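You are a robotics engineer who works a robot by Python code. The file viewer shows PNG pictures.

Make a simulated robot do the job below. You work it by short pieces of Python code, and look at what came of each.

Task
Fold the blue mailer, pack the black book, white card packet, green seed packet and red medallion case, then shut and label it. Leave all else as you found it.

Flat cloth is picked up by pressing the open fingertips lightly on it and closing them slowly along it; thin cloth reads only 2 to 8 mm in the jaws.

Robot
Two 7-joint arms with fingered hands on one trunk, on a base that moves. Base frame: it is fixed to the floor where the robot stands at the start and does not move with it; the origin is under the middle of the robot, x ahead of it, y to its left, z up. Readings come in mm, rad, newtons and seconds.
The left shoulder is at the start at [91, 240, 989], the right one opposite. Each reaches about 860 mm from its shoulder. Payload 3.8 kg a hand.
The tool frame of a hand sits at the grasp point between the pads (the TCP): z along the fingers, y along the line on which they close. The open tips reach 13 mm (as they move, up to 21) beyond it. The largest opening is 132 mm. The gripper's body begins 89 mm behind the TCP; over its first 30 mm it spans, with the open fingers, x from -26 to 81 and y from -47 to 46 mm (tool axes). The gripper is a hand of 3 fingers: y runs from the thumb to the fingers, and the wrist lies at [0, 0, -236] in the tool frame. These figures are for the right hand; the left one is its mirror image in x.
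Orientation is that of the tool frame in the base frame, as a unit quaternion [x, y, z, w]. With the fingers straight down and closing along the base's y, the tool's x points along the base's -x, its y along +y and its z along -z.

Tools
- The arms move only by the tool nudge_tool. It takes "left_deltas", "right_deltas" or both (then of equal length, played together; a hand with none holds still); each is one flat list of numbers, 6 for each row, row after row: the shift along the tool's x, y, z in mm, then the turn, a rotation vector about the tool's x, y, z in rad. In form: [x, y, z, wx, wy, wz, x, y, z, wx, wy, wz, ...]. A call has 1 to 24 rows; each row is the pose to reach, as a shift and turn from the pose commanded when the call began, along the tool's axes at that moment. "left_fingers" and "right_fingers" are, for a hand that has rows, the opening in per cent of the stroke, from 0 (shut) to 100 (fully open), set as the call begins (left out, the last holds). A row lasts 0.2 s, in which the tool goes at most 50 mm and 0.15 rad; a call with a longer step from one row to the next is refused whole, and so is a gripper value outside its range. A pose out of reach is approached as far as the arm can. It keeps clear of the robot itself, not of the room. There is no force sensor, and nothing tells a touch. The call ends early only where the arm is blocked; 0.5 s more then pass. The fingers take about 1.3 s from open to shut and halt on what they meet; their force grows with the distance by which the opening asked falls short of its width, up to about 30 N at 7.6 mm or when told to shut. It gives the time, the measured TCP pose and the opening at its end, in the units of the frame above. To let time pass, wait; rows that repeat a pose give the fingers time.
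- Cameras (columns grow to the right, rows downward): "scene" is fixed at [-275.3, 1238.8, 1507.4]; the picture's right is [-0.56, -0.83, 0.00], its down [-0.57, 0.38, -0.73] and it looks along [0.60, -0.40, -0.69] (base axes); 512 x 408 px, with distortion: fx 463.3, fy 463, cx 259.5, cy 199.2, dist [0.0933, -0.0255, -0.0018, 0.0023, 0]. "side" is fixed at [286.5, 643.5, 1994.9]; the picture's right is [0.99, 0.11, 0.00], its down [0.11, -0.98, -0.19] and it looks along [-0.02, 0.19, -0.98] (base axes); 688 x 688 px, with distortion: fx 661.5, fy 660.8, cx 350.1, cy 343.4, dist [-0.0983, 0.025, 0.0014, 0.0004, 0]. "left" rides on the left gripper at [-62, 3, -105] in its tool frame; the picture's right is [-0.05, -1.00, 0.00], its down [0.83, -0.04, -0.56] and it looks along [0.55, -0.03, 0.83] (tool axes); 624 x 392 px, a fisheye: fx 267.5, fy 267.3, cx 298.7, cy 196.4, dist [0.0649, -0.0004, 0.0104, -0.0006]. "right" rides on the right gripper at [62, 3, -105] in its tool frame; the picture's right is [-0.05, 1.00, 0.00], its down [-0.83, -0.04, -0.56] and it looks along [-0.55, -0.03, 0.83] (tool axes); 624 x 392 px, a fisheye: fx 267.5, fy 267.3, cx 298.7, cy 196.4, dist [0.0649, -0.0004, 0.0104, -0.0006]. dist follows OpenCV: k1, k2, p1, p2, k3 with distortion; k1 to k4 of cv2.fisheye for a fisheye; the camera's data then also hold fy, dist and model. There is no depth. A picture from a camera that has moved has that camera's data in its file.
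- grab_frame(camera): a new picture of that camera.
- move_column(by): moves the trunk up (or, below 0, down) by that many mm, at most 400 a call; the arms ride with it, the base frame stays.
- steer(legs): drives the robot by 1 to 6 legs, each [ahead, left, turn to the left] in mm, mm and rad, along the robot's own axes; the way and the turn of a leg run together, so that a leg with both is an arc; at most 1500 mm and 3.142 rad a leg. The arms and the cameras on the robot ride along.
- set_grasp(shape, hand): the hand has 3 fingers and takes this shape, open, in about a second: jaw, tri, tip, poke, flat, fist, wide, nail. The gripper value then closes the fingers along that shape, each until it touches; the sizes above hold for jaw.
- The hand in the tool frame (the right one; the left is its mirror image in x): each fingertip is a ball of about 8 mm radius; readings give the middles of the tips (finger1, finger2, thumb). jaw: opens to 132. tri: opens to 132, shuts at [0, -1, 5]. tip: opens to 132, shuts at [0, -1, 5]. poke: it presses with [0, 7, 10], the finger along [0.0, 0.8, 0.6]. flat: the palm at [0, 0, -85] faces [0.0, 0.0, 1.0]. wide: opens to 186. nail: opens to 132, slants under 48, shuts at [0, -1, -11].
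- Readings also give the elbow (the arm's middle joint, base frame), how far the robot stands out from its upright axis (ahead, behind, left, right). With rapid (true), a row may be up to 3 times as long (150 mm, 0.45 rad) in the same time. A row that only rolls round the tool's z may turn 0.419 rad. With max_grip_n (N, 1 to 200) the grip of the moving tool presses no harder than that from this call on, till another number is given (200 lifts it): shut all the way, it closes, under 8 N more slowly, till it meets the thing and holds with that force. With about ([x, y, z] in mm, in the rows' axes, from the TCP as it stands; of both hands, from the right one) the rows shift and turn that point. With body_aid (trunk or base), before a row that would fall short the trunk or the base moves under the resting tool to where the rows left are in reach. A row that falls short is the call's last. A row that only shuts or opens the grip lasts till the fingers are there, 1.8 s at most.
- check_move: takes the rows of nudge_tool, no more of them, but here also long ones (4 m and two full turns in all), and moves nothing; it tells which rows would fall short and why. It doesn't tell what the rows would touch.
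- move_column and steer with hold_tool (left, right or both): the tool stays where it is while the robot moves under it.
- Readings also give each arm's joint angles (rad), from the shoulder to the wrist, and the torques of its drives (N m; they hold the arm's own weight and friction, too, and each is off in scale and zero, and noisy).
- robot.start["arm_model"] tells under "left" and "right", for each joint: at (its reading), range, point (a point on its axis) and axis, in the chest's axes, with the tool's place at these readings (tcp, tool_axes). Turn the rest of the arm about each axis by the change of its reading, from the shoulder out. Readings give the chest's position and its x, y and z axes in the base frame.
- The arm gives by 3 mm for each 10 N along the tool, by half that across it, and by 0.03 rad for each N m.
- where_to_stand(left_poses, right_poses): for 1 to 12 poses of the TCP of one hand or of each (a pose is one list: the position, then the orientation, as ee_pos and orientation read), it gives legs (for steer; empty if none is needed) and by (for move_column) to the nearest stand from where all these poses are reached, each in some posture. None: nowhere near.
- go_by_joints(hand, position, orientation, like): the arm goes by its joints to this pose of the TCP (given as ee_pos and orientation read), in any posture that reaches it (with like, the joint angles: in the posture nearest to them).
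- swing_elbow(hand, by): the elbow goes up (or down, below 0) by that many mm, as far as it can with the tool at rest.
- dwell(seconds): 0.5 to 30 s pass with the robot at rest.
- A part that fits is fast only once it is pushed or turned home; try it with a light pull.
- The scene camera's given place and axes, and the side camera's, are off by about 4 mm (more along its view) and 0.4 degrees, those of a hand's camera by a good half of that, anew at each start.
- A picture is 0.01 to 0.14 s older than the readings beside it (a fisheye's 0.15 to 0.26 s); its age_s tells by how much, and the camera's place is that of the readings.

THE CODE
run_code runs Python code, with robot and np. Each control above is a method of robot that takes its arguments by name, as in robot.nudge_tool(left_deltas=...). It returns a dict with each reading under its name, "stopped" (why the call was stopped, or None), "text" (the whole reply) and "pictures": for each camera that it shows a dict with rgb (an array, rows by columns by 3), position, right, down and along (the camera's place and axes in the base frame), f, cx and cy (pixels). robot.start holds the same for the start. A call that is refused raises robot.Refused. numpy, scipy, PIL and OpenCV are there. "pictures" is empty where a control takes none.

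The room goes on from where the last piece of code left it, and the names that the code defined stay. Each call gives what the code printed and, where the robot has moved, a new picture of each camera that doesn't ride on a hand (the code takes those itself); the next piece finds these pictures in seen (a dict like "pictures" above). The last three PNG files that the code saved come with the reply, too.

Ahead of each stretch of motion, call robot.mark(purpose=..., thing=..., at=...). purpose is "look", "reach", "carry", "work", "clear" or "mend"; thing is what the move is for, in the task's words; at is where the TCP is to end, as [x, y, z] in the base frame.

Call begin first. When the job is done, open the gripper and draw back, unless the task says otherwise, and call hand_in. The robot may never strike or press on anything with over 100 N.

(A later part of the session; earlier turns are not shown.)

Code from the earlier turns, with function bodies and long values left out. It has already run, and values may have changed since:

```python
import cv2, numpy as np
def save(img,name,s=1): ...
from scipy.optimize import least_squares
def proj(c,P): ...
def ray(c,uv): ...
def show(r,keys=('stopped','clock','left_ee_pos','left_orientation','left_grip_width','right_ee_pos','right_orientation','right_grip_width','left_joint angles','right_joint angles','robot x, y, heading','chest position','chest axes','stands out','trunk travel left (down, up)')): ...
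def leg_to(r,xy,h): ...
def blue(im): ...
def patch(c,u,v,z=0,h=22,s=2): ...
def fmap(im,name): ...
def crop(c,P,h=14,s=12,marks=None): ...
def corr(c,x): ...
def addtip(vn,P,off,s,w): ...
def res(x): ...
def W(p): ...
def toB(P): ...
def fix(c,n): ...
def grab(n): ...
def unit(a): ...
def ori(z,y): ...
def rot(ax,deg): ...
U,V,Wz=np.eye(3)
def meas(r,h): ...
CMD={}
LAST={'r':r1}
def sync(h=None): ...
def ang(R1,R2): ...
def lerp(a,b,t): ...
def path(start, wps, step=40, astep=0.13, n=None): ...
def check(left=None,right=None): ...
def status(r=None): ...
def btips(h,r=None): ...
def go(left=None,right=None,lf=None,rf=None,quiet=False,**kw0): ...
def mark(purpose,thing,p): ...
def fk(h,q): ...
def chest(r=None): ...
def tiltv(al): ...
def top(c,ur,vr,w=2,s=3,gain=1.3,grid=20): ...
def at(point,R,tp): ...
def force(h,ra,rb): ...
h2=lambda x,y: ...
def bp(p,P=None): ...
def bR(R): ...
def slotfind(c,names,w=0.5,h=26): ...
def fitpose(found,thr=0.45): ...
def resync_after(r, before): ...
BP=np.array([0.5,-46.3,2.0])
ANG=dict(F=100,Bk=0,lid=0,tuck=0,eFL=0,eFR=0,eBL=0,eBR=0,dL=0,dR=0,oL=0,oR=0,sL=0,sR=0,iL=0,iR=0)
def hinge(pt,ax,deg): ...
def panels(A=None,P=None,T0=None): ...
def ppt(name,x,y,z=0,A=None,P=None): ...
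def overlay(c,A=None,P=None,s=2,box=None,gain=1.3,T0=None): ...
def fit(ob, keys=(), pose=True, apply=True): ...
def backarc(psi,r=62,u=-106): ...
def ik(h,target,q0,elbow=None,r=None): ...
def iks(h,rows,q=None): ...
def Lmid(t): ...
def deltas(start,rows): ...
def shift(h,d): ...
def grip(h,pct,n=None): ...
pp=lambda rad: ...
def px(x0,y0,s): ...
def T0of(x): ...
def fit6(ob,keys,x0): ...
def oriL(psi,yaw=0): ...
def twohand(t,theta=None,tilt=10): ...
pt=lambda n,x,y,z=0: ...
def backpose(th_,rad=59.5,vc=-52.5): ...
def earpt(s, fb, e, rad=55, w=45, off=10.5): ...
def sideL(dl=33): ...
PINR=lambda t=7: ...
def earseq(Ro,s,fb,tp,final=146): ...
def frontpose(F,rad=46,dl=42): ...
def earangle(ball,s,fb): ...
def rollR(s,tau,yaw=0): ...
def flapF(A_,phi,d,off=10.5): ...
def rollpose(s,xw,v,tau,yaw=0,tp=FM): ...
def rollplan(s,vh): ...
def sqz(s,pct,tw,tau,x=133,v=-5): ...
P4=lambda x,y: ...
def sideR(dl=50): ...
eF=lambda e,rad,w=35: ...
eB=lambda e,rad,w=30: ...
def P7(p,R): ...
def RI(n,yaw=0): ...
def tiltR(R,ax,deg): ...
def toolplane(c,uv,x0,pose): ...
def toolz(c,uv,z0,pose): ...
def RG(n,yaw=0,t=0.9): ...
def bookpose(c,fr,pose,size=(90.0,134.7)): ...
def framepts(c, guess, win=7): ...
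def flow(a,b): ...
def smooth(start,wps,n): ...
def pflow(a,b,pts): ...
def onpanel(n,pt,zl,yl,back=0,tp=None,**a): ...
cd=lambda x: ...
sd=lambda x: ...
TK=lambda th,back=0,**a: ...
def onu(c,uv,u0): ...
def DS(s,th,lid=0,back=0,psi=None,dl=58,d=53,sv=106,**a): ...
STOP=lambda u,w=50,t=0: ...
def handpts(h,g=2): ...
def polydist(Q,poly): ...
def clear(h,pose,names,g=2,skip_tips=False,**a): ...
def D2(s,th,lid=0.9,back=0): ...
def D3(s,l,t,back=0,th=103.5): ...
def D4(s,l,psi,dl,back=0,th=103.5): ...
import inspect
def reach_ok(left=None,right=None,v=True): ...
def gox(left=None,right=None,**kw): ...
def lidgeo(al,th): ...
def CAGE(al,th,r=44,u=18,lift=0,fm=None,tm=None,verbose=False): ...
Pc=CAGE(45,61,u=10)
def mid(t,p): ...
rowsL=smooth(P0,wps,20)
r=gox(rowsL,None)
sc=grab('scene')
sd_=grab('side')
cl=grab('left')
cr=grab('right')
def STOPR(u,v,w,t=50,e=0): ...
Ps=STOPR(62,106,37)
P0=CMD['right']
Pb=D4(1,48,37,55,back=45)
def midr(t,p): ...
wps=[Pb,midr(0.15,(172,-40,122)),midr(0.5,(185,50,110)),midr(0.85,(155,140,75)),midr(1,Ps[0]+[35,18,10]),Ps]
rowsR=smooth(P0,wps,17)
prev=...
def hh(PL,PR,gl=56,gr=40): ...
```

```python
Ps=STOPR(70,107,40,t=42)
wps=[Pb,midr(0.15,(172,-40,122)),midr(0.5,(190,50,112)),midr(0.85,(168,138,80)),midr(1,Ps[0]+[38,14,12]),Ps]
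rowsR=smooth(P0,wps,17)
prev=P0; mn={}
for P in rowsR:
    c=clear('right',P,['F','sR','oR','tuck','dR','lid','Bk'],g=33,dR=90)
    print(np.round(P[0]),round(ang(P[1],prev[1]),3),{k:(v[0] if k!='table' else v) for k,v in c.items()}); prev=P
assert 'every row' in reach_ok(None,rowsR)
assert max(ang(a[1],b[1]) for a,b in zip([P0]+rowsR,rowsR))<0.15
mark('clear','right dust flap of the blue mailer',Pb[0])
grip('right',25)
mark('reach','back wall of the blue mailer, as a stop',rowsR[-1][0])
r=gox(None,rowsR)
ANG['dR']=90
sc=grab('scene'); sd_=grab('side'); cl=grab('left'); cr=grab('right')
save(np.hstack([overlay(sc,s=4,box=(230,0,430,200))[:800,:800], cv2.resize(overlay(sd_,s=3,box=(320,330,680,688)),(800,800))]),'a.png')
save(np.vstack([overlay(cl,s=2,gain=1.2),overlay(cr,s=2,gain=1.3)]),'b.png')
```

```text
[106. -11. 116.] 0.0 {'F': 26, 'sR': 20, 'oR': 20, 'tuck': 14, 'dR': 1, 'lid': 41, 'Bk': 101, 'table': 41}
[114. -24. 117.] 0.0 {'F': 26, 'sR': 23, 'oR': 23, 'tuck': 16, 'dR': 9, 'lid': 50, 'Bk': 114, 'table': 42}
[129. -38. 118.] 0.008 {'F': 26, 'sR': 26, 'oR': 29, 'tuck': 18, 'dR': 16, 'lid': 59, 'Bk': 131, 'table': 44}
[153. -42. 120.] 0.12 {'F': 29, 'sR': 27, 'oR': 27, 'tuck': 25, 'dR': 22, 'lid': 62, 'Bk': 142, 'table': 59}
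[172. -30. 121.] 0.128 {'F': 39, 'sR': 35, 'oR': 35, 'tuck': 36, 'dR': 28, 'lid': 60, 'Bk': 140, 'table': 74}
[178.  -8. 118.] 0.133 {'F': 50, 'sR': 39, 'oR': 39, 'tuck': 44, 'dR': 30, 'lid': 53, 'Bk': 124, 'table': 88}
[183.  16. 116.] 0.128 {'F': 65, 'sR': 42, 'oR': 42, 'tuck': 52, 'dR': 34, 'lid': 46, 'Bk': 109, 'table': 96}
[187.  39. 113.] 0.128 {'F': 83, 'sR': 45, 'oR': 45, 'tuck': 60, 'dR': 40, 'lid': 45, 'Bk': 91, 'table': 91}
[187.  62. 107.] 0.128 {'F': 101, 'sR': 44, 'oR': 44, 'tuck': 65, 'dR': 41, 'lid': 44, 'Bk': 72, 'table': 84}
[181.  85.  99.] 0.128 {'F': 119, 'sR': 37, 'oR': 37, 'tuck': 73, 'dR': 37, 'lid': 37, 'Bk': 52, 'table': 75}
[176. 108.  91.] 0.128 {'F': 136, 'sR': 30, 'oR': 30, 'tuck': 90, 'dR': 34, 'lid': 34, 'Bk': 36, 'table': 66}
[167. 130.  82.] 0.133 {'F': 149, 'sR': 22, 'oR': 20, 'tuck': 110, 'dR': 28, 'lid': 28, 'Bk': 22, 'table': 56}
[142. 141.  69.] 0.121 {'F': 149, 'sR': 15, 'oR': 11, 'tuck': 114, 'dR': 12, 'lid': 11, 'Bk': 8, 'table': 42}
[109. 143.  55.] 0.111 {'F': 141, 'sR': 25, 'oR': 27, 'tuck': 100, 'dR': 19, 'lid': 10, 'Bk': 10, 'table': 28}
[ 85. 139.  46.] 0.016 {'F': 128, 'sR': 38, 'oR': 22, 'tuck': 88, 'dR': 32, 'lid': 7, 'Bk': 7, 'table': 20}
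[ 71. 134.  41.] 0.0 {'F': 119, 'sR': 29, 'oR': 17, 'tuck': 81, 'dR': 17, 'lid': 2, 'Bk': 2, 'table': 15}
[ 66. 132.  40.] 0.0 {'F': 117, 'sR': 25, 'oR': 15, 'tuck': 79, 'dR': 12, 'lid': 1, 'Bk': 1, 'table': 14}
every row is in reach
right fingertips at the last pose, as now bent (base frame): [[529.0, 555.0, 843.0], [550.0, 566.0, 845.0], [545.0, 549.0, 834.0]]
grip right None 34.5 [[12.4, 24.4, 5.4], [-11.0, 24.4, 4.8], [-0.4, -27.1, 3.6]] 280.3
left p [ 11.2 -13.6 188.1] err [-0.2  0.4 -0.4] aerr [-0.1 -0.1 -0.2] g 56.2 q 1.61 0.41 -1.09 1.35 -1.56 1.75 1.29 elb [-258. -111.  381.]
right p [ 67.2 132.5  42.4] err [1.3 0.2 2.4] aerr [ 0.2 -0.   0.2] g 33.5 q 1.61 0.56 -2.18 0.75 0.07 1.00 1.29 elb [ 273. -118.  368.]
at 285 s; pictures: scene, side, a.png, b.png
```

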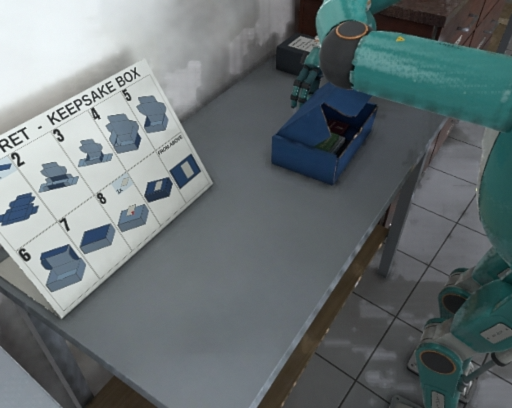

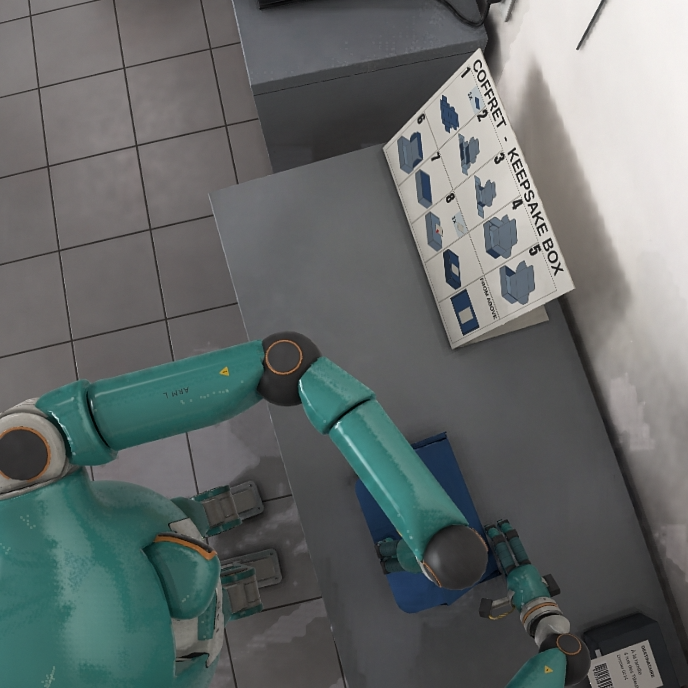

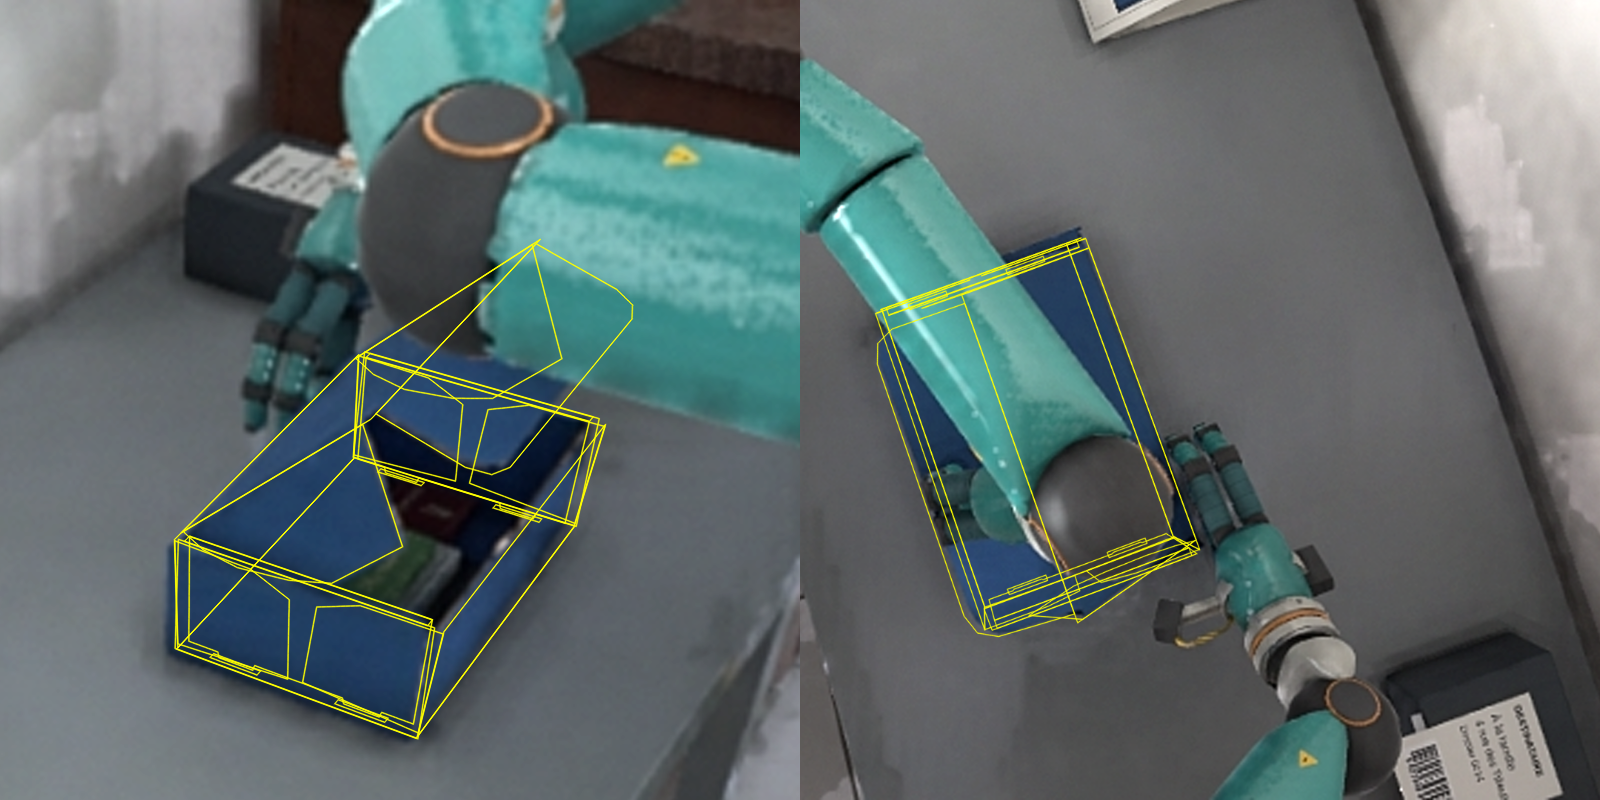

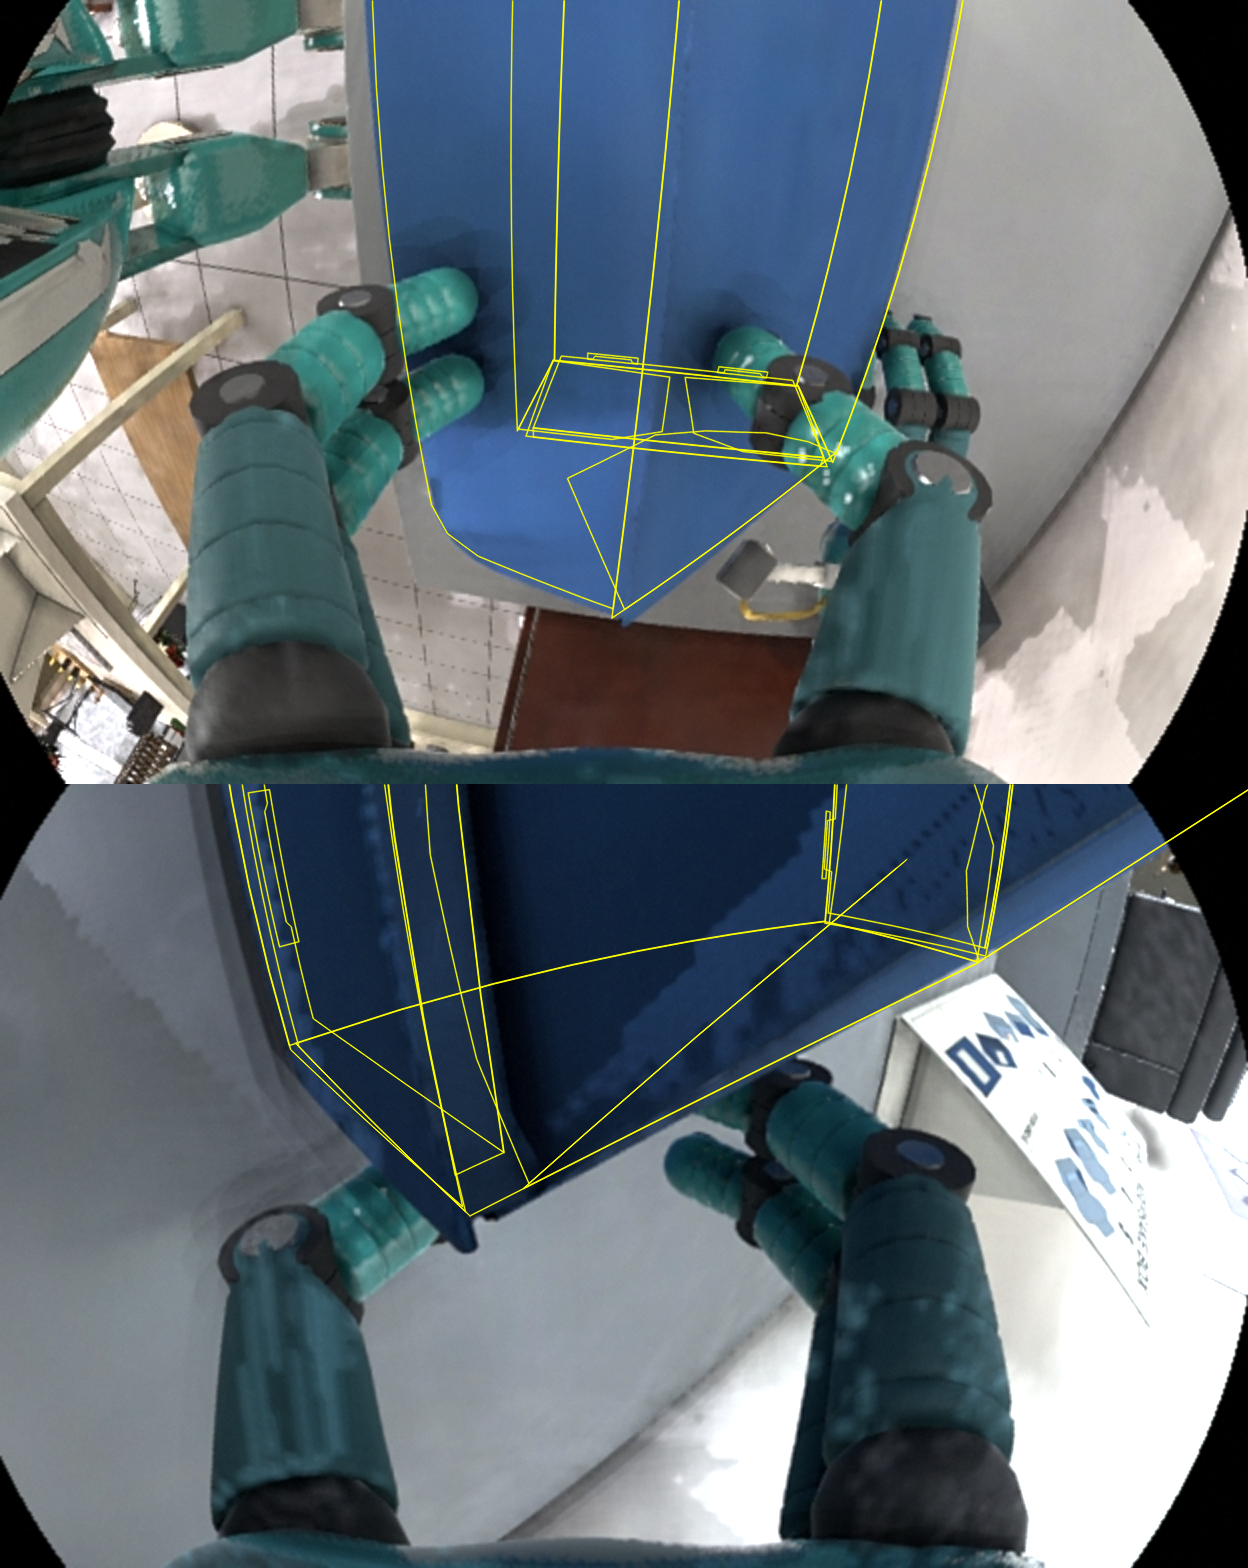

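```python
key=np.array([(45,61),(42,70),(36,85),(31.5,98),(29.3,102)],float)
tt=np.r_[0,np.cumsum(np.hypot(np.diff(key[:,0])*3,np.diff(key[:,1])))]; tt/=tt[-1]
ss=np.array([0.04,0.12,0.23,0.36,0.49,0.62,0.74,0.85,0.93,0.98,1.0])
seq=[(np.interp(s,tt,key[:,0]),np.interp(s,tt,key[:,1])) for s in ss]
rowsL=[CAGE(al,th,u=10,verbose=True) for al,th in seq]
print([round(ang(a[1],b[1]),3) for a,b in zip([CMD['left']]+rowsL,rowsL)])
mark('work','tuck flap and lid of the blue mailer',rowsL[-1][0])
r0=LAST['r']
r=gox(rowsL,None)
print(r['left_fingertips'],r['right_fingertips'])
ANG.update(lid=180-ANG['Bk']-29.3,tuck=102)
sc=grab('scene'); sd_=grab('side'); cl=grab('left'); cr=grab('right')
save(np.hstack([overlay(sc,s=4,box=(230,0,430,200))[:800,:800], cv2.resize(overlay(sd_,s=3,box=(320,330,680,688)),(800,800))]),'a.png')
save(np.vstack([overlay(cl,s=2,gain=1.2),overlay(cr,s=2,gain=1.3)]),'b.png')
save(np.clip(cl['rgb']*1.2,0,255).astype(np.uint8),'c.png',2)
```

```text
44.409633263115516 62.77110021065346 s 125 Pf [ 10.  -72.1 181.2] Pt [ 10.    0.2 172.1] tip [ 10.  -95.8 163.7] z [ 0.  -0.1 -1. ]
43.22889978934654 66.31330063196036 s 124 Pf [ 10.  -73.8 175.3] Pt [ 10.   -1.  169.8] tip [ 10.  -95.9 155.8] z [ 0.  -0.1 -1. ]
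41.571285643116504 71.07178589220874 s 123 Pf [ 10.  -75.5 167.1] Pt [ 10.   -2.6 166.3] tip [ 10.  -95.4 145.3] z [ 0. -0. -1.]
39.486763217578066 76.28309195605483 s 121 Pf [ 10.  -77.1 157.5] Pt [ 10.   -4.3 162. ] tip [ 10.  -94.  133.3] z [ 0.  0. -1.]
37.40224079203963 81.49439801990093 s 119 Pf [ 10.  -77.9 148. ] Pt [ 10.   -5.6 157.4] tip [ 10.  -91.6 121.9] z [ 0.   0.1 -1. ]
35.360260819433755 86.84813541052472 s 116 Pf [ 10.  -77.7 138.9] Pt [ 10.   -6.1 152.6] tip [ 10.  -88.  111.2] z [ 0.   0.2 -1. ]
33.5560647407143 92.06025741571425 s 113 Pf [ 10.  -76.7 130.8] Pt [ 10.   -5.9 148.1] tip [ 10.  -83.5 102.2] z [ 0.   0.2 -1. ]
31.902218335221466 96.83803592047131 s 110 Pf [ 10.  -75.3 123.8] Pt [ 10.   -5.2 143.8] tip [ 10.  -78.8  94.6] z [ 0.   0.3 -1. ]
30.549515125037477 99.72815431811368 s 108 Pf [ 10.  -74.5 118.8] Pt [ 10.   -4.9 140.6] tip [ 10.  -75.8  89.4] z [ 0.   0.3 -1. ]
29.65700432143928 101.35090123374677 s 107 Pf [ 10.  -74.  115.7] Pt [ 10.   -4.8 138.6] tip [ 10.  -74.   86.2] z [ 0.   0.3 -1. ]
29.3 102.0 s 106 Pf [ 10.  -73.8 114.5] Pt [ 10.   -4.7 137.8] tip [ 10.  -73.3  85. ] z [ 0.   0.3 -1. ]
[np.float64(0.039), np.float64(0.05), np.float64(0.065), np.float64(0.072), np.float64(0.067), np.float64(0.061), np.float64(0.049), np.float64(0.039), np.float64(0.026), np.float64(0.016), np.float64(0.006)]
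left p [ 10.8 -18.8 133.2] err [-0.8 -1.   3.1] aerr [-0.2  0.1 -0.3] g 56.2 q 1.55 0.47 -1.28 1.76 -1.97 1.58 1.62 elb [-282. -115.  364.]
right p [ 66.2 133.7  43.9] err [0.3 1.4 3.9] aerr [0.3 0.2 0.1] g 34.0 q 1.60 0.56 -2.18 0.73 0.07 1.01 1.29 elb [ 273. -118.  362.]
[[-11.4, 36.1, 4.9], [11.4, 35.7, 5.2], [-0.1, -37.0, 3.7]] [[11.9, 24.8, 4.2], [-11.0, 24.4, 4.8], [-0.3, -26.5, 4.0]]
at 287 s; pictures: scene, side, a.png, b.png, c.png
```

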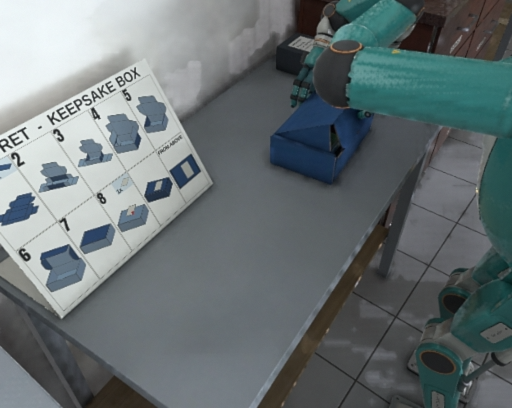

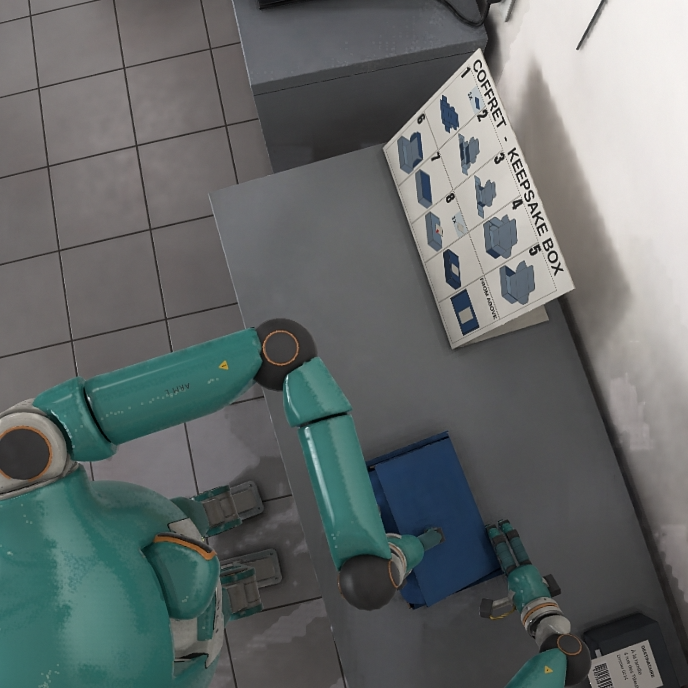

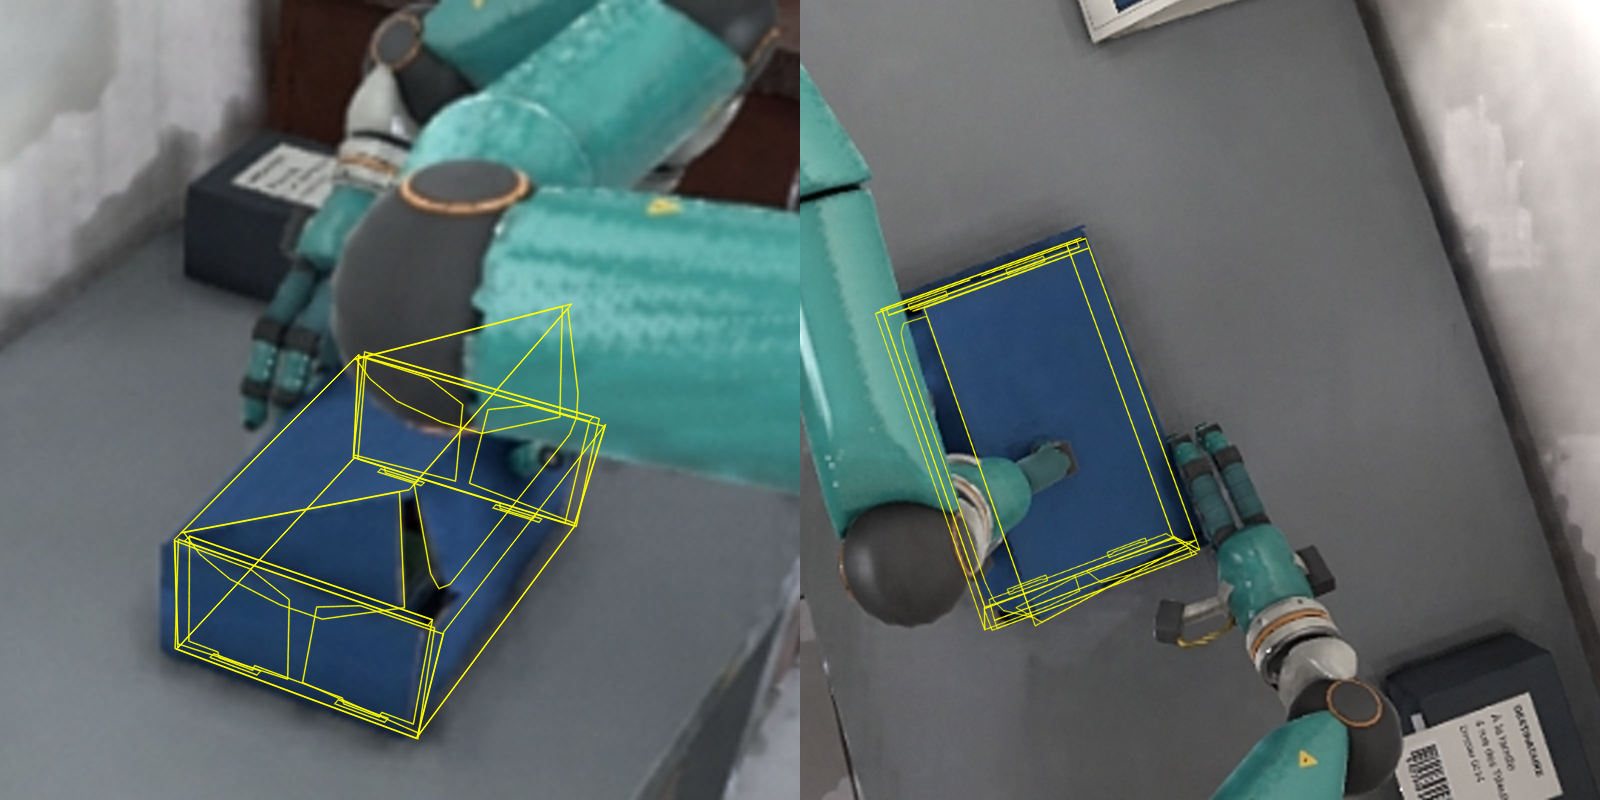

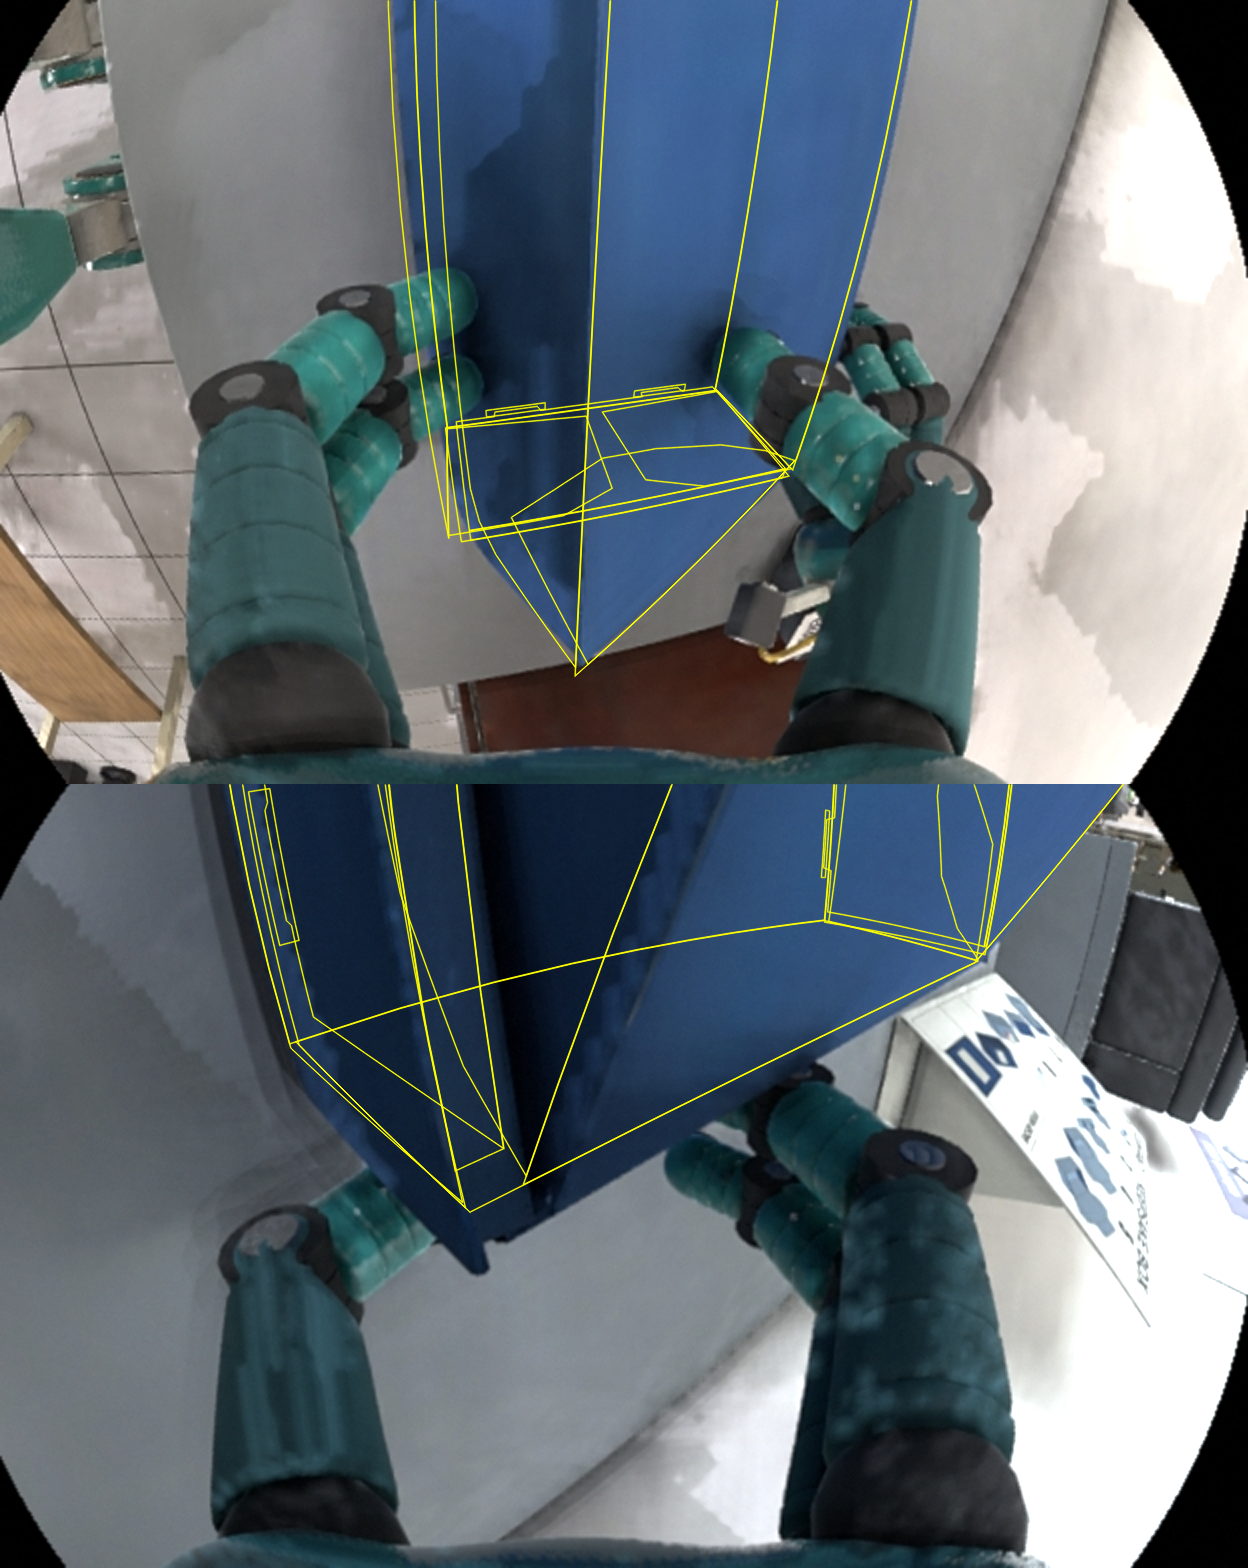

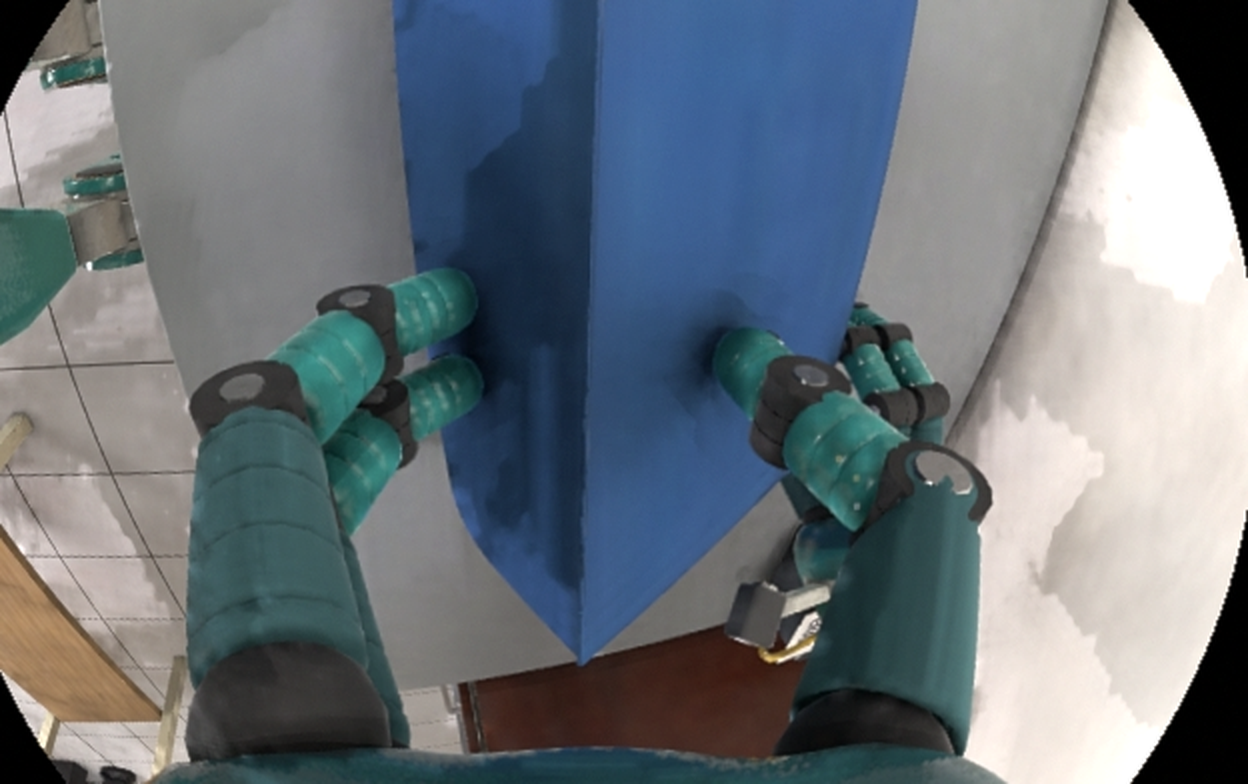

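```python
rr=robot.grab_frame(camera='left'); print([k for k in rr.keys()])
try: status(rr)
except Exception as e: print(e)
cl=grab('left'); sc=grab('scene'); sd_=grab('side')
def zoom(c,box,s,gain=1.5,gam=1.0):
    im=c['rgb'][box[1]:box[3],box[0]:box[2]].astype(np.float32)/255
    im=np.clip((im*gain),0,1)**gam
    return cv2.resize((im*255).astype(np.uint8),None,fx=s,fy=s,interpolation=cv2.INTER_CUBIC)
save(zoom(sc,(262,90,382,190),10,2.2,0.8),'a.png')
save(zoom(cl,(170,0,330,340),4,1.8,0.9),'b.png')
save(zoom(sd_,(350,420,520,620),6,2.0,0.8),'c.png')
```

```text
['stopped', 'text', 'taken', 'pictures']
'left_ee_pos'
at 287 s; pictures: a.png, b.png, c.png
```

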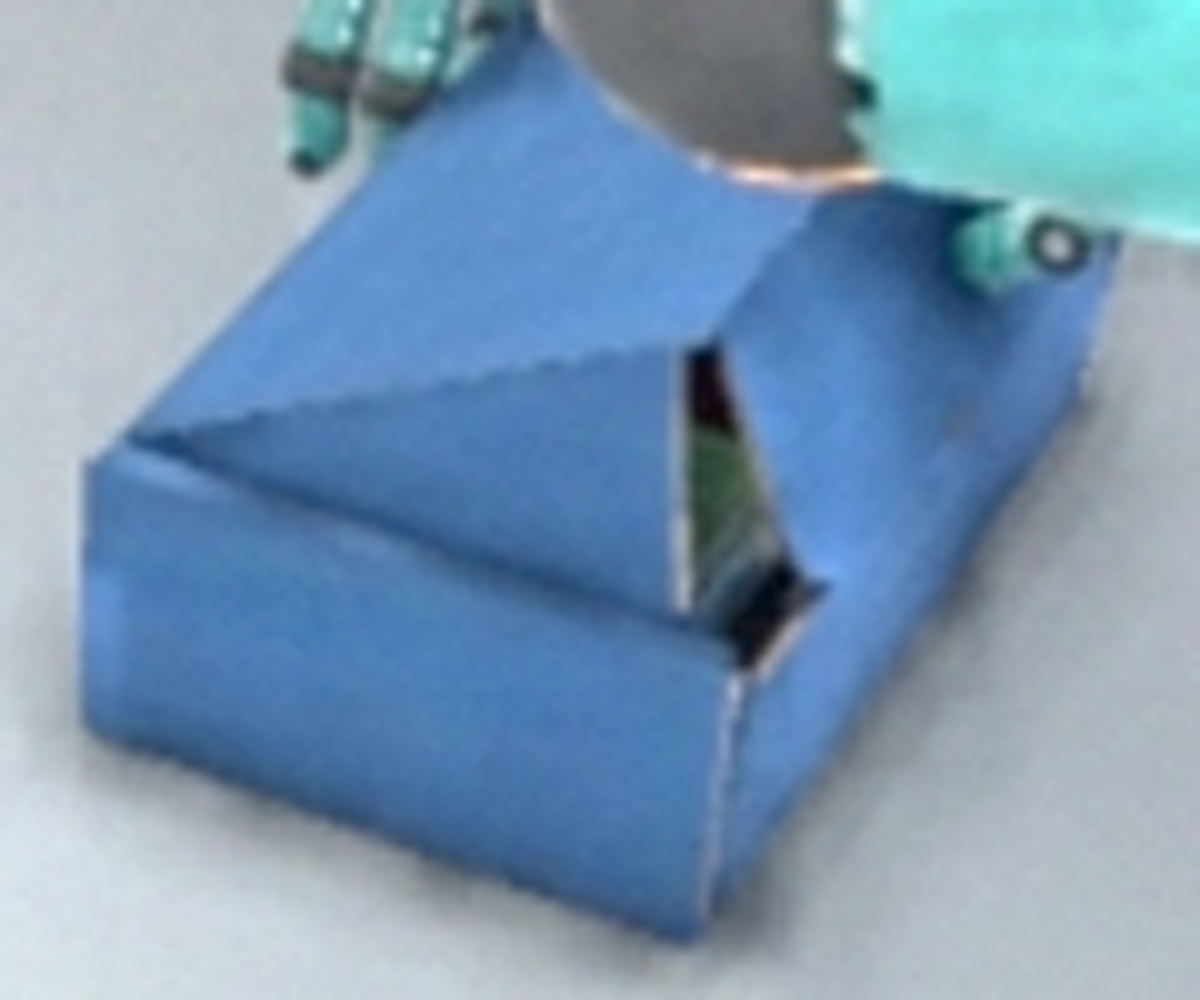

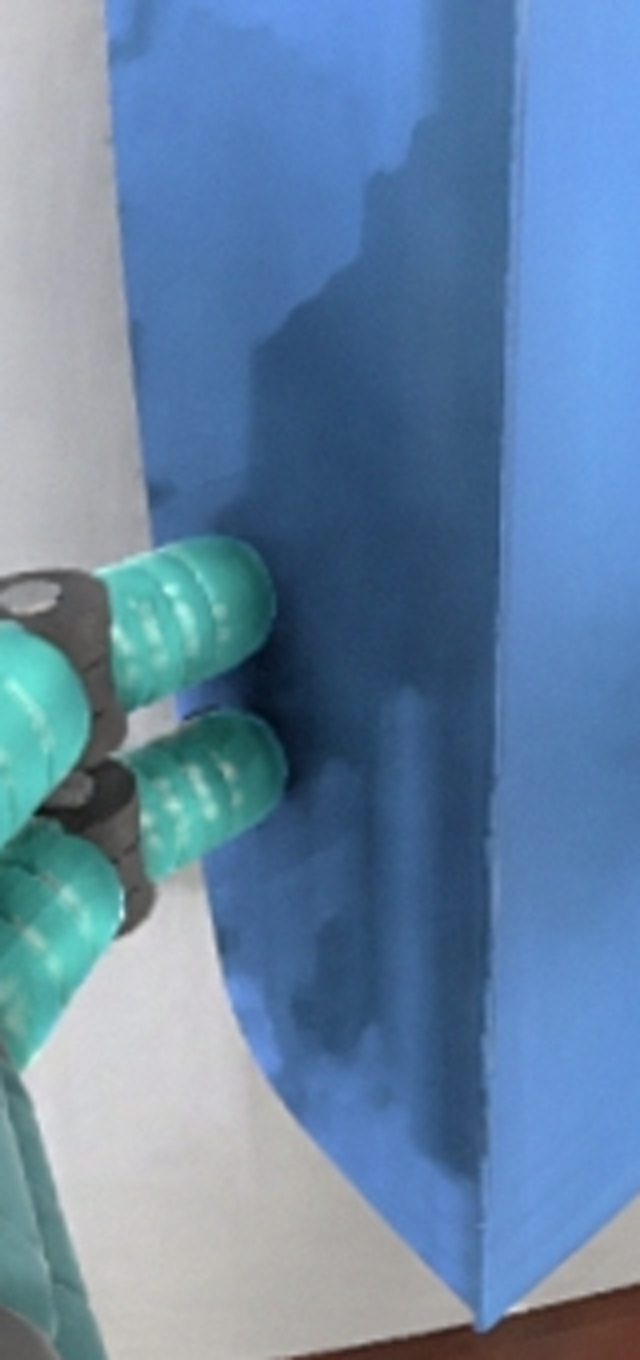

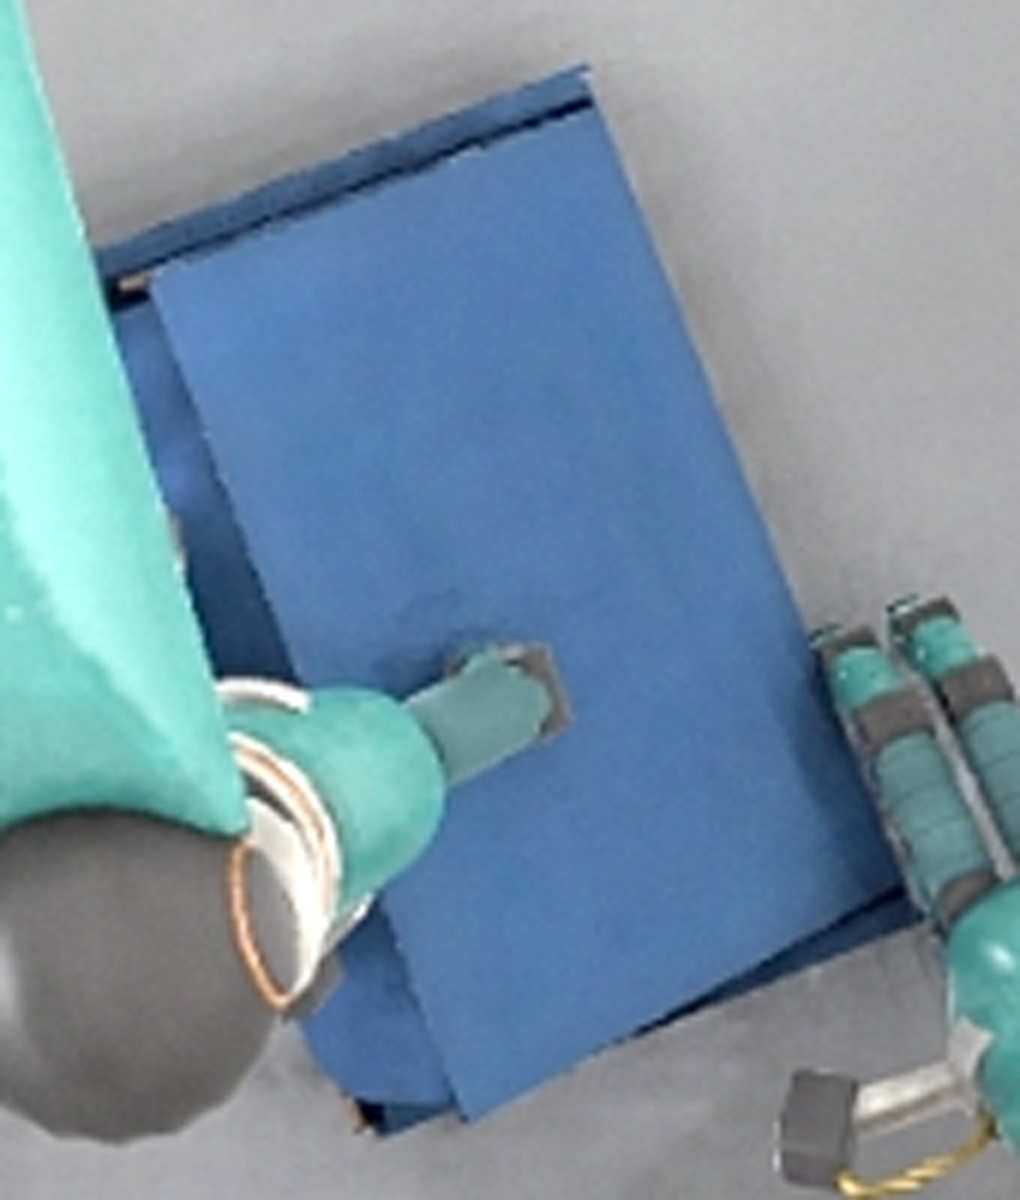

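```python
pS=lambda x,y:np.array([262+(x+.5)/10-.5,90+(y+.5)/10-.5])
pD=lambda x,y:np.array([350+(x+.5)/6-.5,420+(y+.5)/6-.5])
pL=lambda x,y:np.array([170+(x+.5)/4-.5,(y+.5)/4-.5])
def fit2(pts,lines,keys,prior={},apply=False):
    def unpack(x):
        A=dict(ANG); A.update(dict(zip(keys,x[3:]))); return A,x[:3]
    def f(x):
        A,P=unpack(x); pn=panels(A,P); o=[]
        for c,uv,n,q,wt in pts:
            X=W((pn[n][0]@[q[0],q[1],q[2] if len(q)>2 else 0,1])[:3]); o+=list(wt*(proj(c,X)[0]-uv)*np.linalg.norm(X-c['position'])/c['f'])
        for c,uv,n,q1,q2,wt in lines:
            a,b=[W((pn[n][0]@[q[0],q[1],q[2] if len(q)>2 else 0,1])[:3]) for q in (q1,q2)]
            d=unit(np.ravel(ray(c,uv)[-1] if isinstance(ray(c,uv),tuple) else ray(c,uv))); nn=unit(np.cross(d,b-a)); o.append(wt*(a-c['position'])@nn)
        return np.r_[o,[(A[k]-v)*w_ for k,(v,w_) in prior.items()],(x[:3]-BP)*0.01]
    s=least_squares(f,np.r_[BP,[ANG[k] for k in keys]]); A,P=unpack(s.x)
    print('pose',P,{k:round(float(A[k]),1) for k in keys},'res',s.fun[:-3])
    if apply: ANG.update(A); BP[:]=P
    return A,P
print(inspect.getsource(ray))
pts=[(sc,pS(700,338),'lid',(-113,312,-1.2),.5),(sc,pS(720,343),'tuck',(-107,313),.5),(sc,pS(825,582),'tuck',(-88,384),.5),(sc,pS(750,678),'F',(-120.5,-157.5),.5),
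     (sc,pS(700,943),'base',(-123,-80,-1.2),.5),(sc,pS(85,730),'base',(-123,80,-1.2),.5),
     (sd_,pD(152,277),'lid',(-113,313,-1.2),.7),(sd_,pD(470,1120),'lid',(113,313,-1.2),.7),(sd_,pD(600,110),'lid',(-113,156,-1.2),.7),(sd_,pD(368,1135),'F',(120.5,-157.5),.7),
     (cl,pL(485,1333),'lid',(113,313,-1.2),1)]
lines=[(cl,pL(*p),'tuck',(-88,384,-1.2),(88,384,-1.2),1) for p in ((105,0),(130,350),(150,520),(200,860))]
lines+=[(cl,pL(*p),'lid',(-113,312.6,-1),(113,312.6,-1),1) for p in ((518,0),(505,400),(492,900))]
lines+=[(cl,h2(*p),'lid',(-113,156.5,-1.2),(113,156.5,-1.2),1) for p in ((916,0),(880,180),(858,290))]
A,P=fit2(pts,lines,['lid','tuck','Bk','F'],prior={'Bk':(86.9,.5),'F':(85.6,.5)})
pn=panels(A,np.zeros(3)); print('alpha',180-A['Bk']-A['lid'],'tip',(pn['tuck'][0]@[0,384,0,1])[:3],'wall',(pn['F'][0]@[0,-157.5,0,1])[:3])
pn=panels(A,P); T=btips('left')
for n,q in (('tuck',T[0]),('tuck',T[1]),('lid',T[2])): print(n,(np.linalg.inv(pn[n][0])@np.r_[q,1])[:3])
T=btips('right'); print((np.linalg.inv(pn['Bk'][0])@np.c_[T,np.ones(3)].T).T[:,:3])
save(np.vstack([overlay(cl,A,P,s=2,gain=1.2),overlay(cr,A,P,s=2,gain=1.3)]),'b.png')
print(toB(cl['position']),toB(grab('right')['position']))
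```

```text
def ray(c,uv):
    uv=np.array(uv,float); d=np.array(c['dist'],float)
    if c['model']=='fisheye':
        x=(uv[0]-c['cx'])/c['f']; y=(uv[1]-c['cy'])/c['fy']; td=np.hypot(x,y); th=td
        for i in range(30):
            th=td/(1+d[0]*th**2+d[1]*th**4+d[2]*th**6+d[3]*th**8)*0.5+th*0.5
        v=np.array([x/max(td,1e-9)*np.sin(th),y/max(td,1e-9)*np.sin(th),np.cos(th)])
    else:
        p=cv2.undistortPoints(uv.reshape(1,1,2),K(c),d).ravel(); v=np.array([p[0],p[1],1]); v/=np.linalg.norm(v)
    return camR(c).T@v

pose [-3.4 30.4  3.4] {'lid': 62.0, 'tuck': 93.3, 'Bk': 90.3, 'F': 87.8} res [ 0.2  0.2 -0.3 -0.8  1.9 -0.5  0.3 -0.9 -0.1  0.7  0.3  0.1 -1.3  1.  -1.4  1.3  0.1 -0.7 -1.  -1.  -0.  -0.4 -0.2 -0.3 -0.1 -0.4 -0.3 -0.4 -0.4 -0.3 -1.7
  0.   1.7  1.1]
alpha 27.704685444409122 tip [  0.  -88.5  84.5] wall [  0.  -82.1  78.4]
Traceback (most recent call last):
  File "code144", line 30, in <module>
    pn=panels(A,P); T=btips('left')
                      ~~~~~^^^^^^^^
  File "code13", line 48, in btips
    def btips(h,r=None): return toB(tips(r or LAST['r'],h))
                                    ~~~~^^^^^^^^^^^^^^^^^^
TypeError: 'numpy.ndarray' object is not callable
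at 287 s; pictures: none, as the robot has not moved
```

```python
def btips(h,r=None):
    r=r or LAST['r']; p,R=meas(r,h); return np.array(r[h+'_fingertips'])@R.T+p
pn=panels(A,P); T=btips('left')
for n,q in (('tuck',T[0]),('tuck',T[1]),('lid',T[2])): print(n,(np.linalg.inv(pn[n][0])@np.r_[q,1])[:3])
T=btips('right'); print((np.linalg.inv(pn['Bk'][0])@np.c_[T,np.ones(3)].T).T[:,:3])
cr=grab('right')
save(np.vstack([overlay(cl,A,P,s=2,gain=1.2),overlay(cr,A,P,s=2,gain=1.3)]),'b.png')
pm,Rm=meas(LAST['r'],'left'); print(toB(cl['position']), pm+Rm@np.array([-62,3,-105]), CMD['left'][0]+CMD['left'][1]@np.array([-62,3,-105]))
```

```text
tuck [ -1.1 351.3  -8.4]
tuck [ 21.7 351.6  -8.5]
lid [ 12.1 267.7 -12.7]
[[ 54.3 136.3  -8.8]
 [ 54.6 135.6 -31.7]
 [ 92.6 102.  -20.2]]
[-47.2 -56.4 231.1] [-49.9 -55.2 232.6] [-49.1 -54.8 229.3]
at 287 s; pictures: b.png
```

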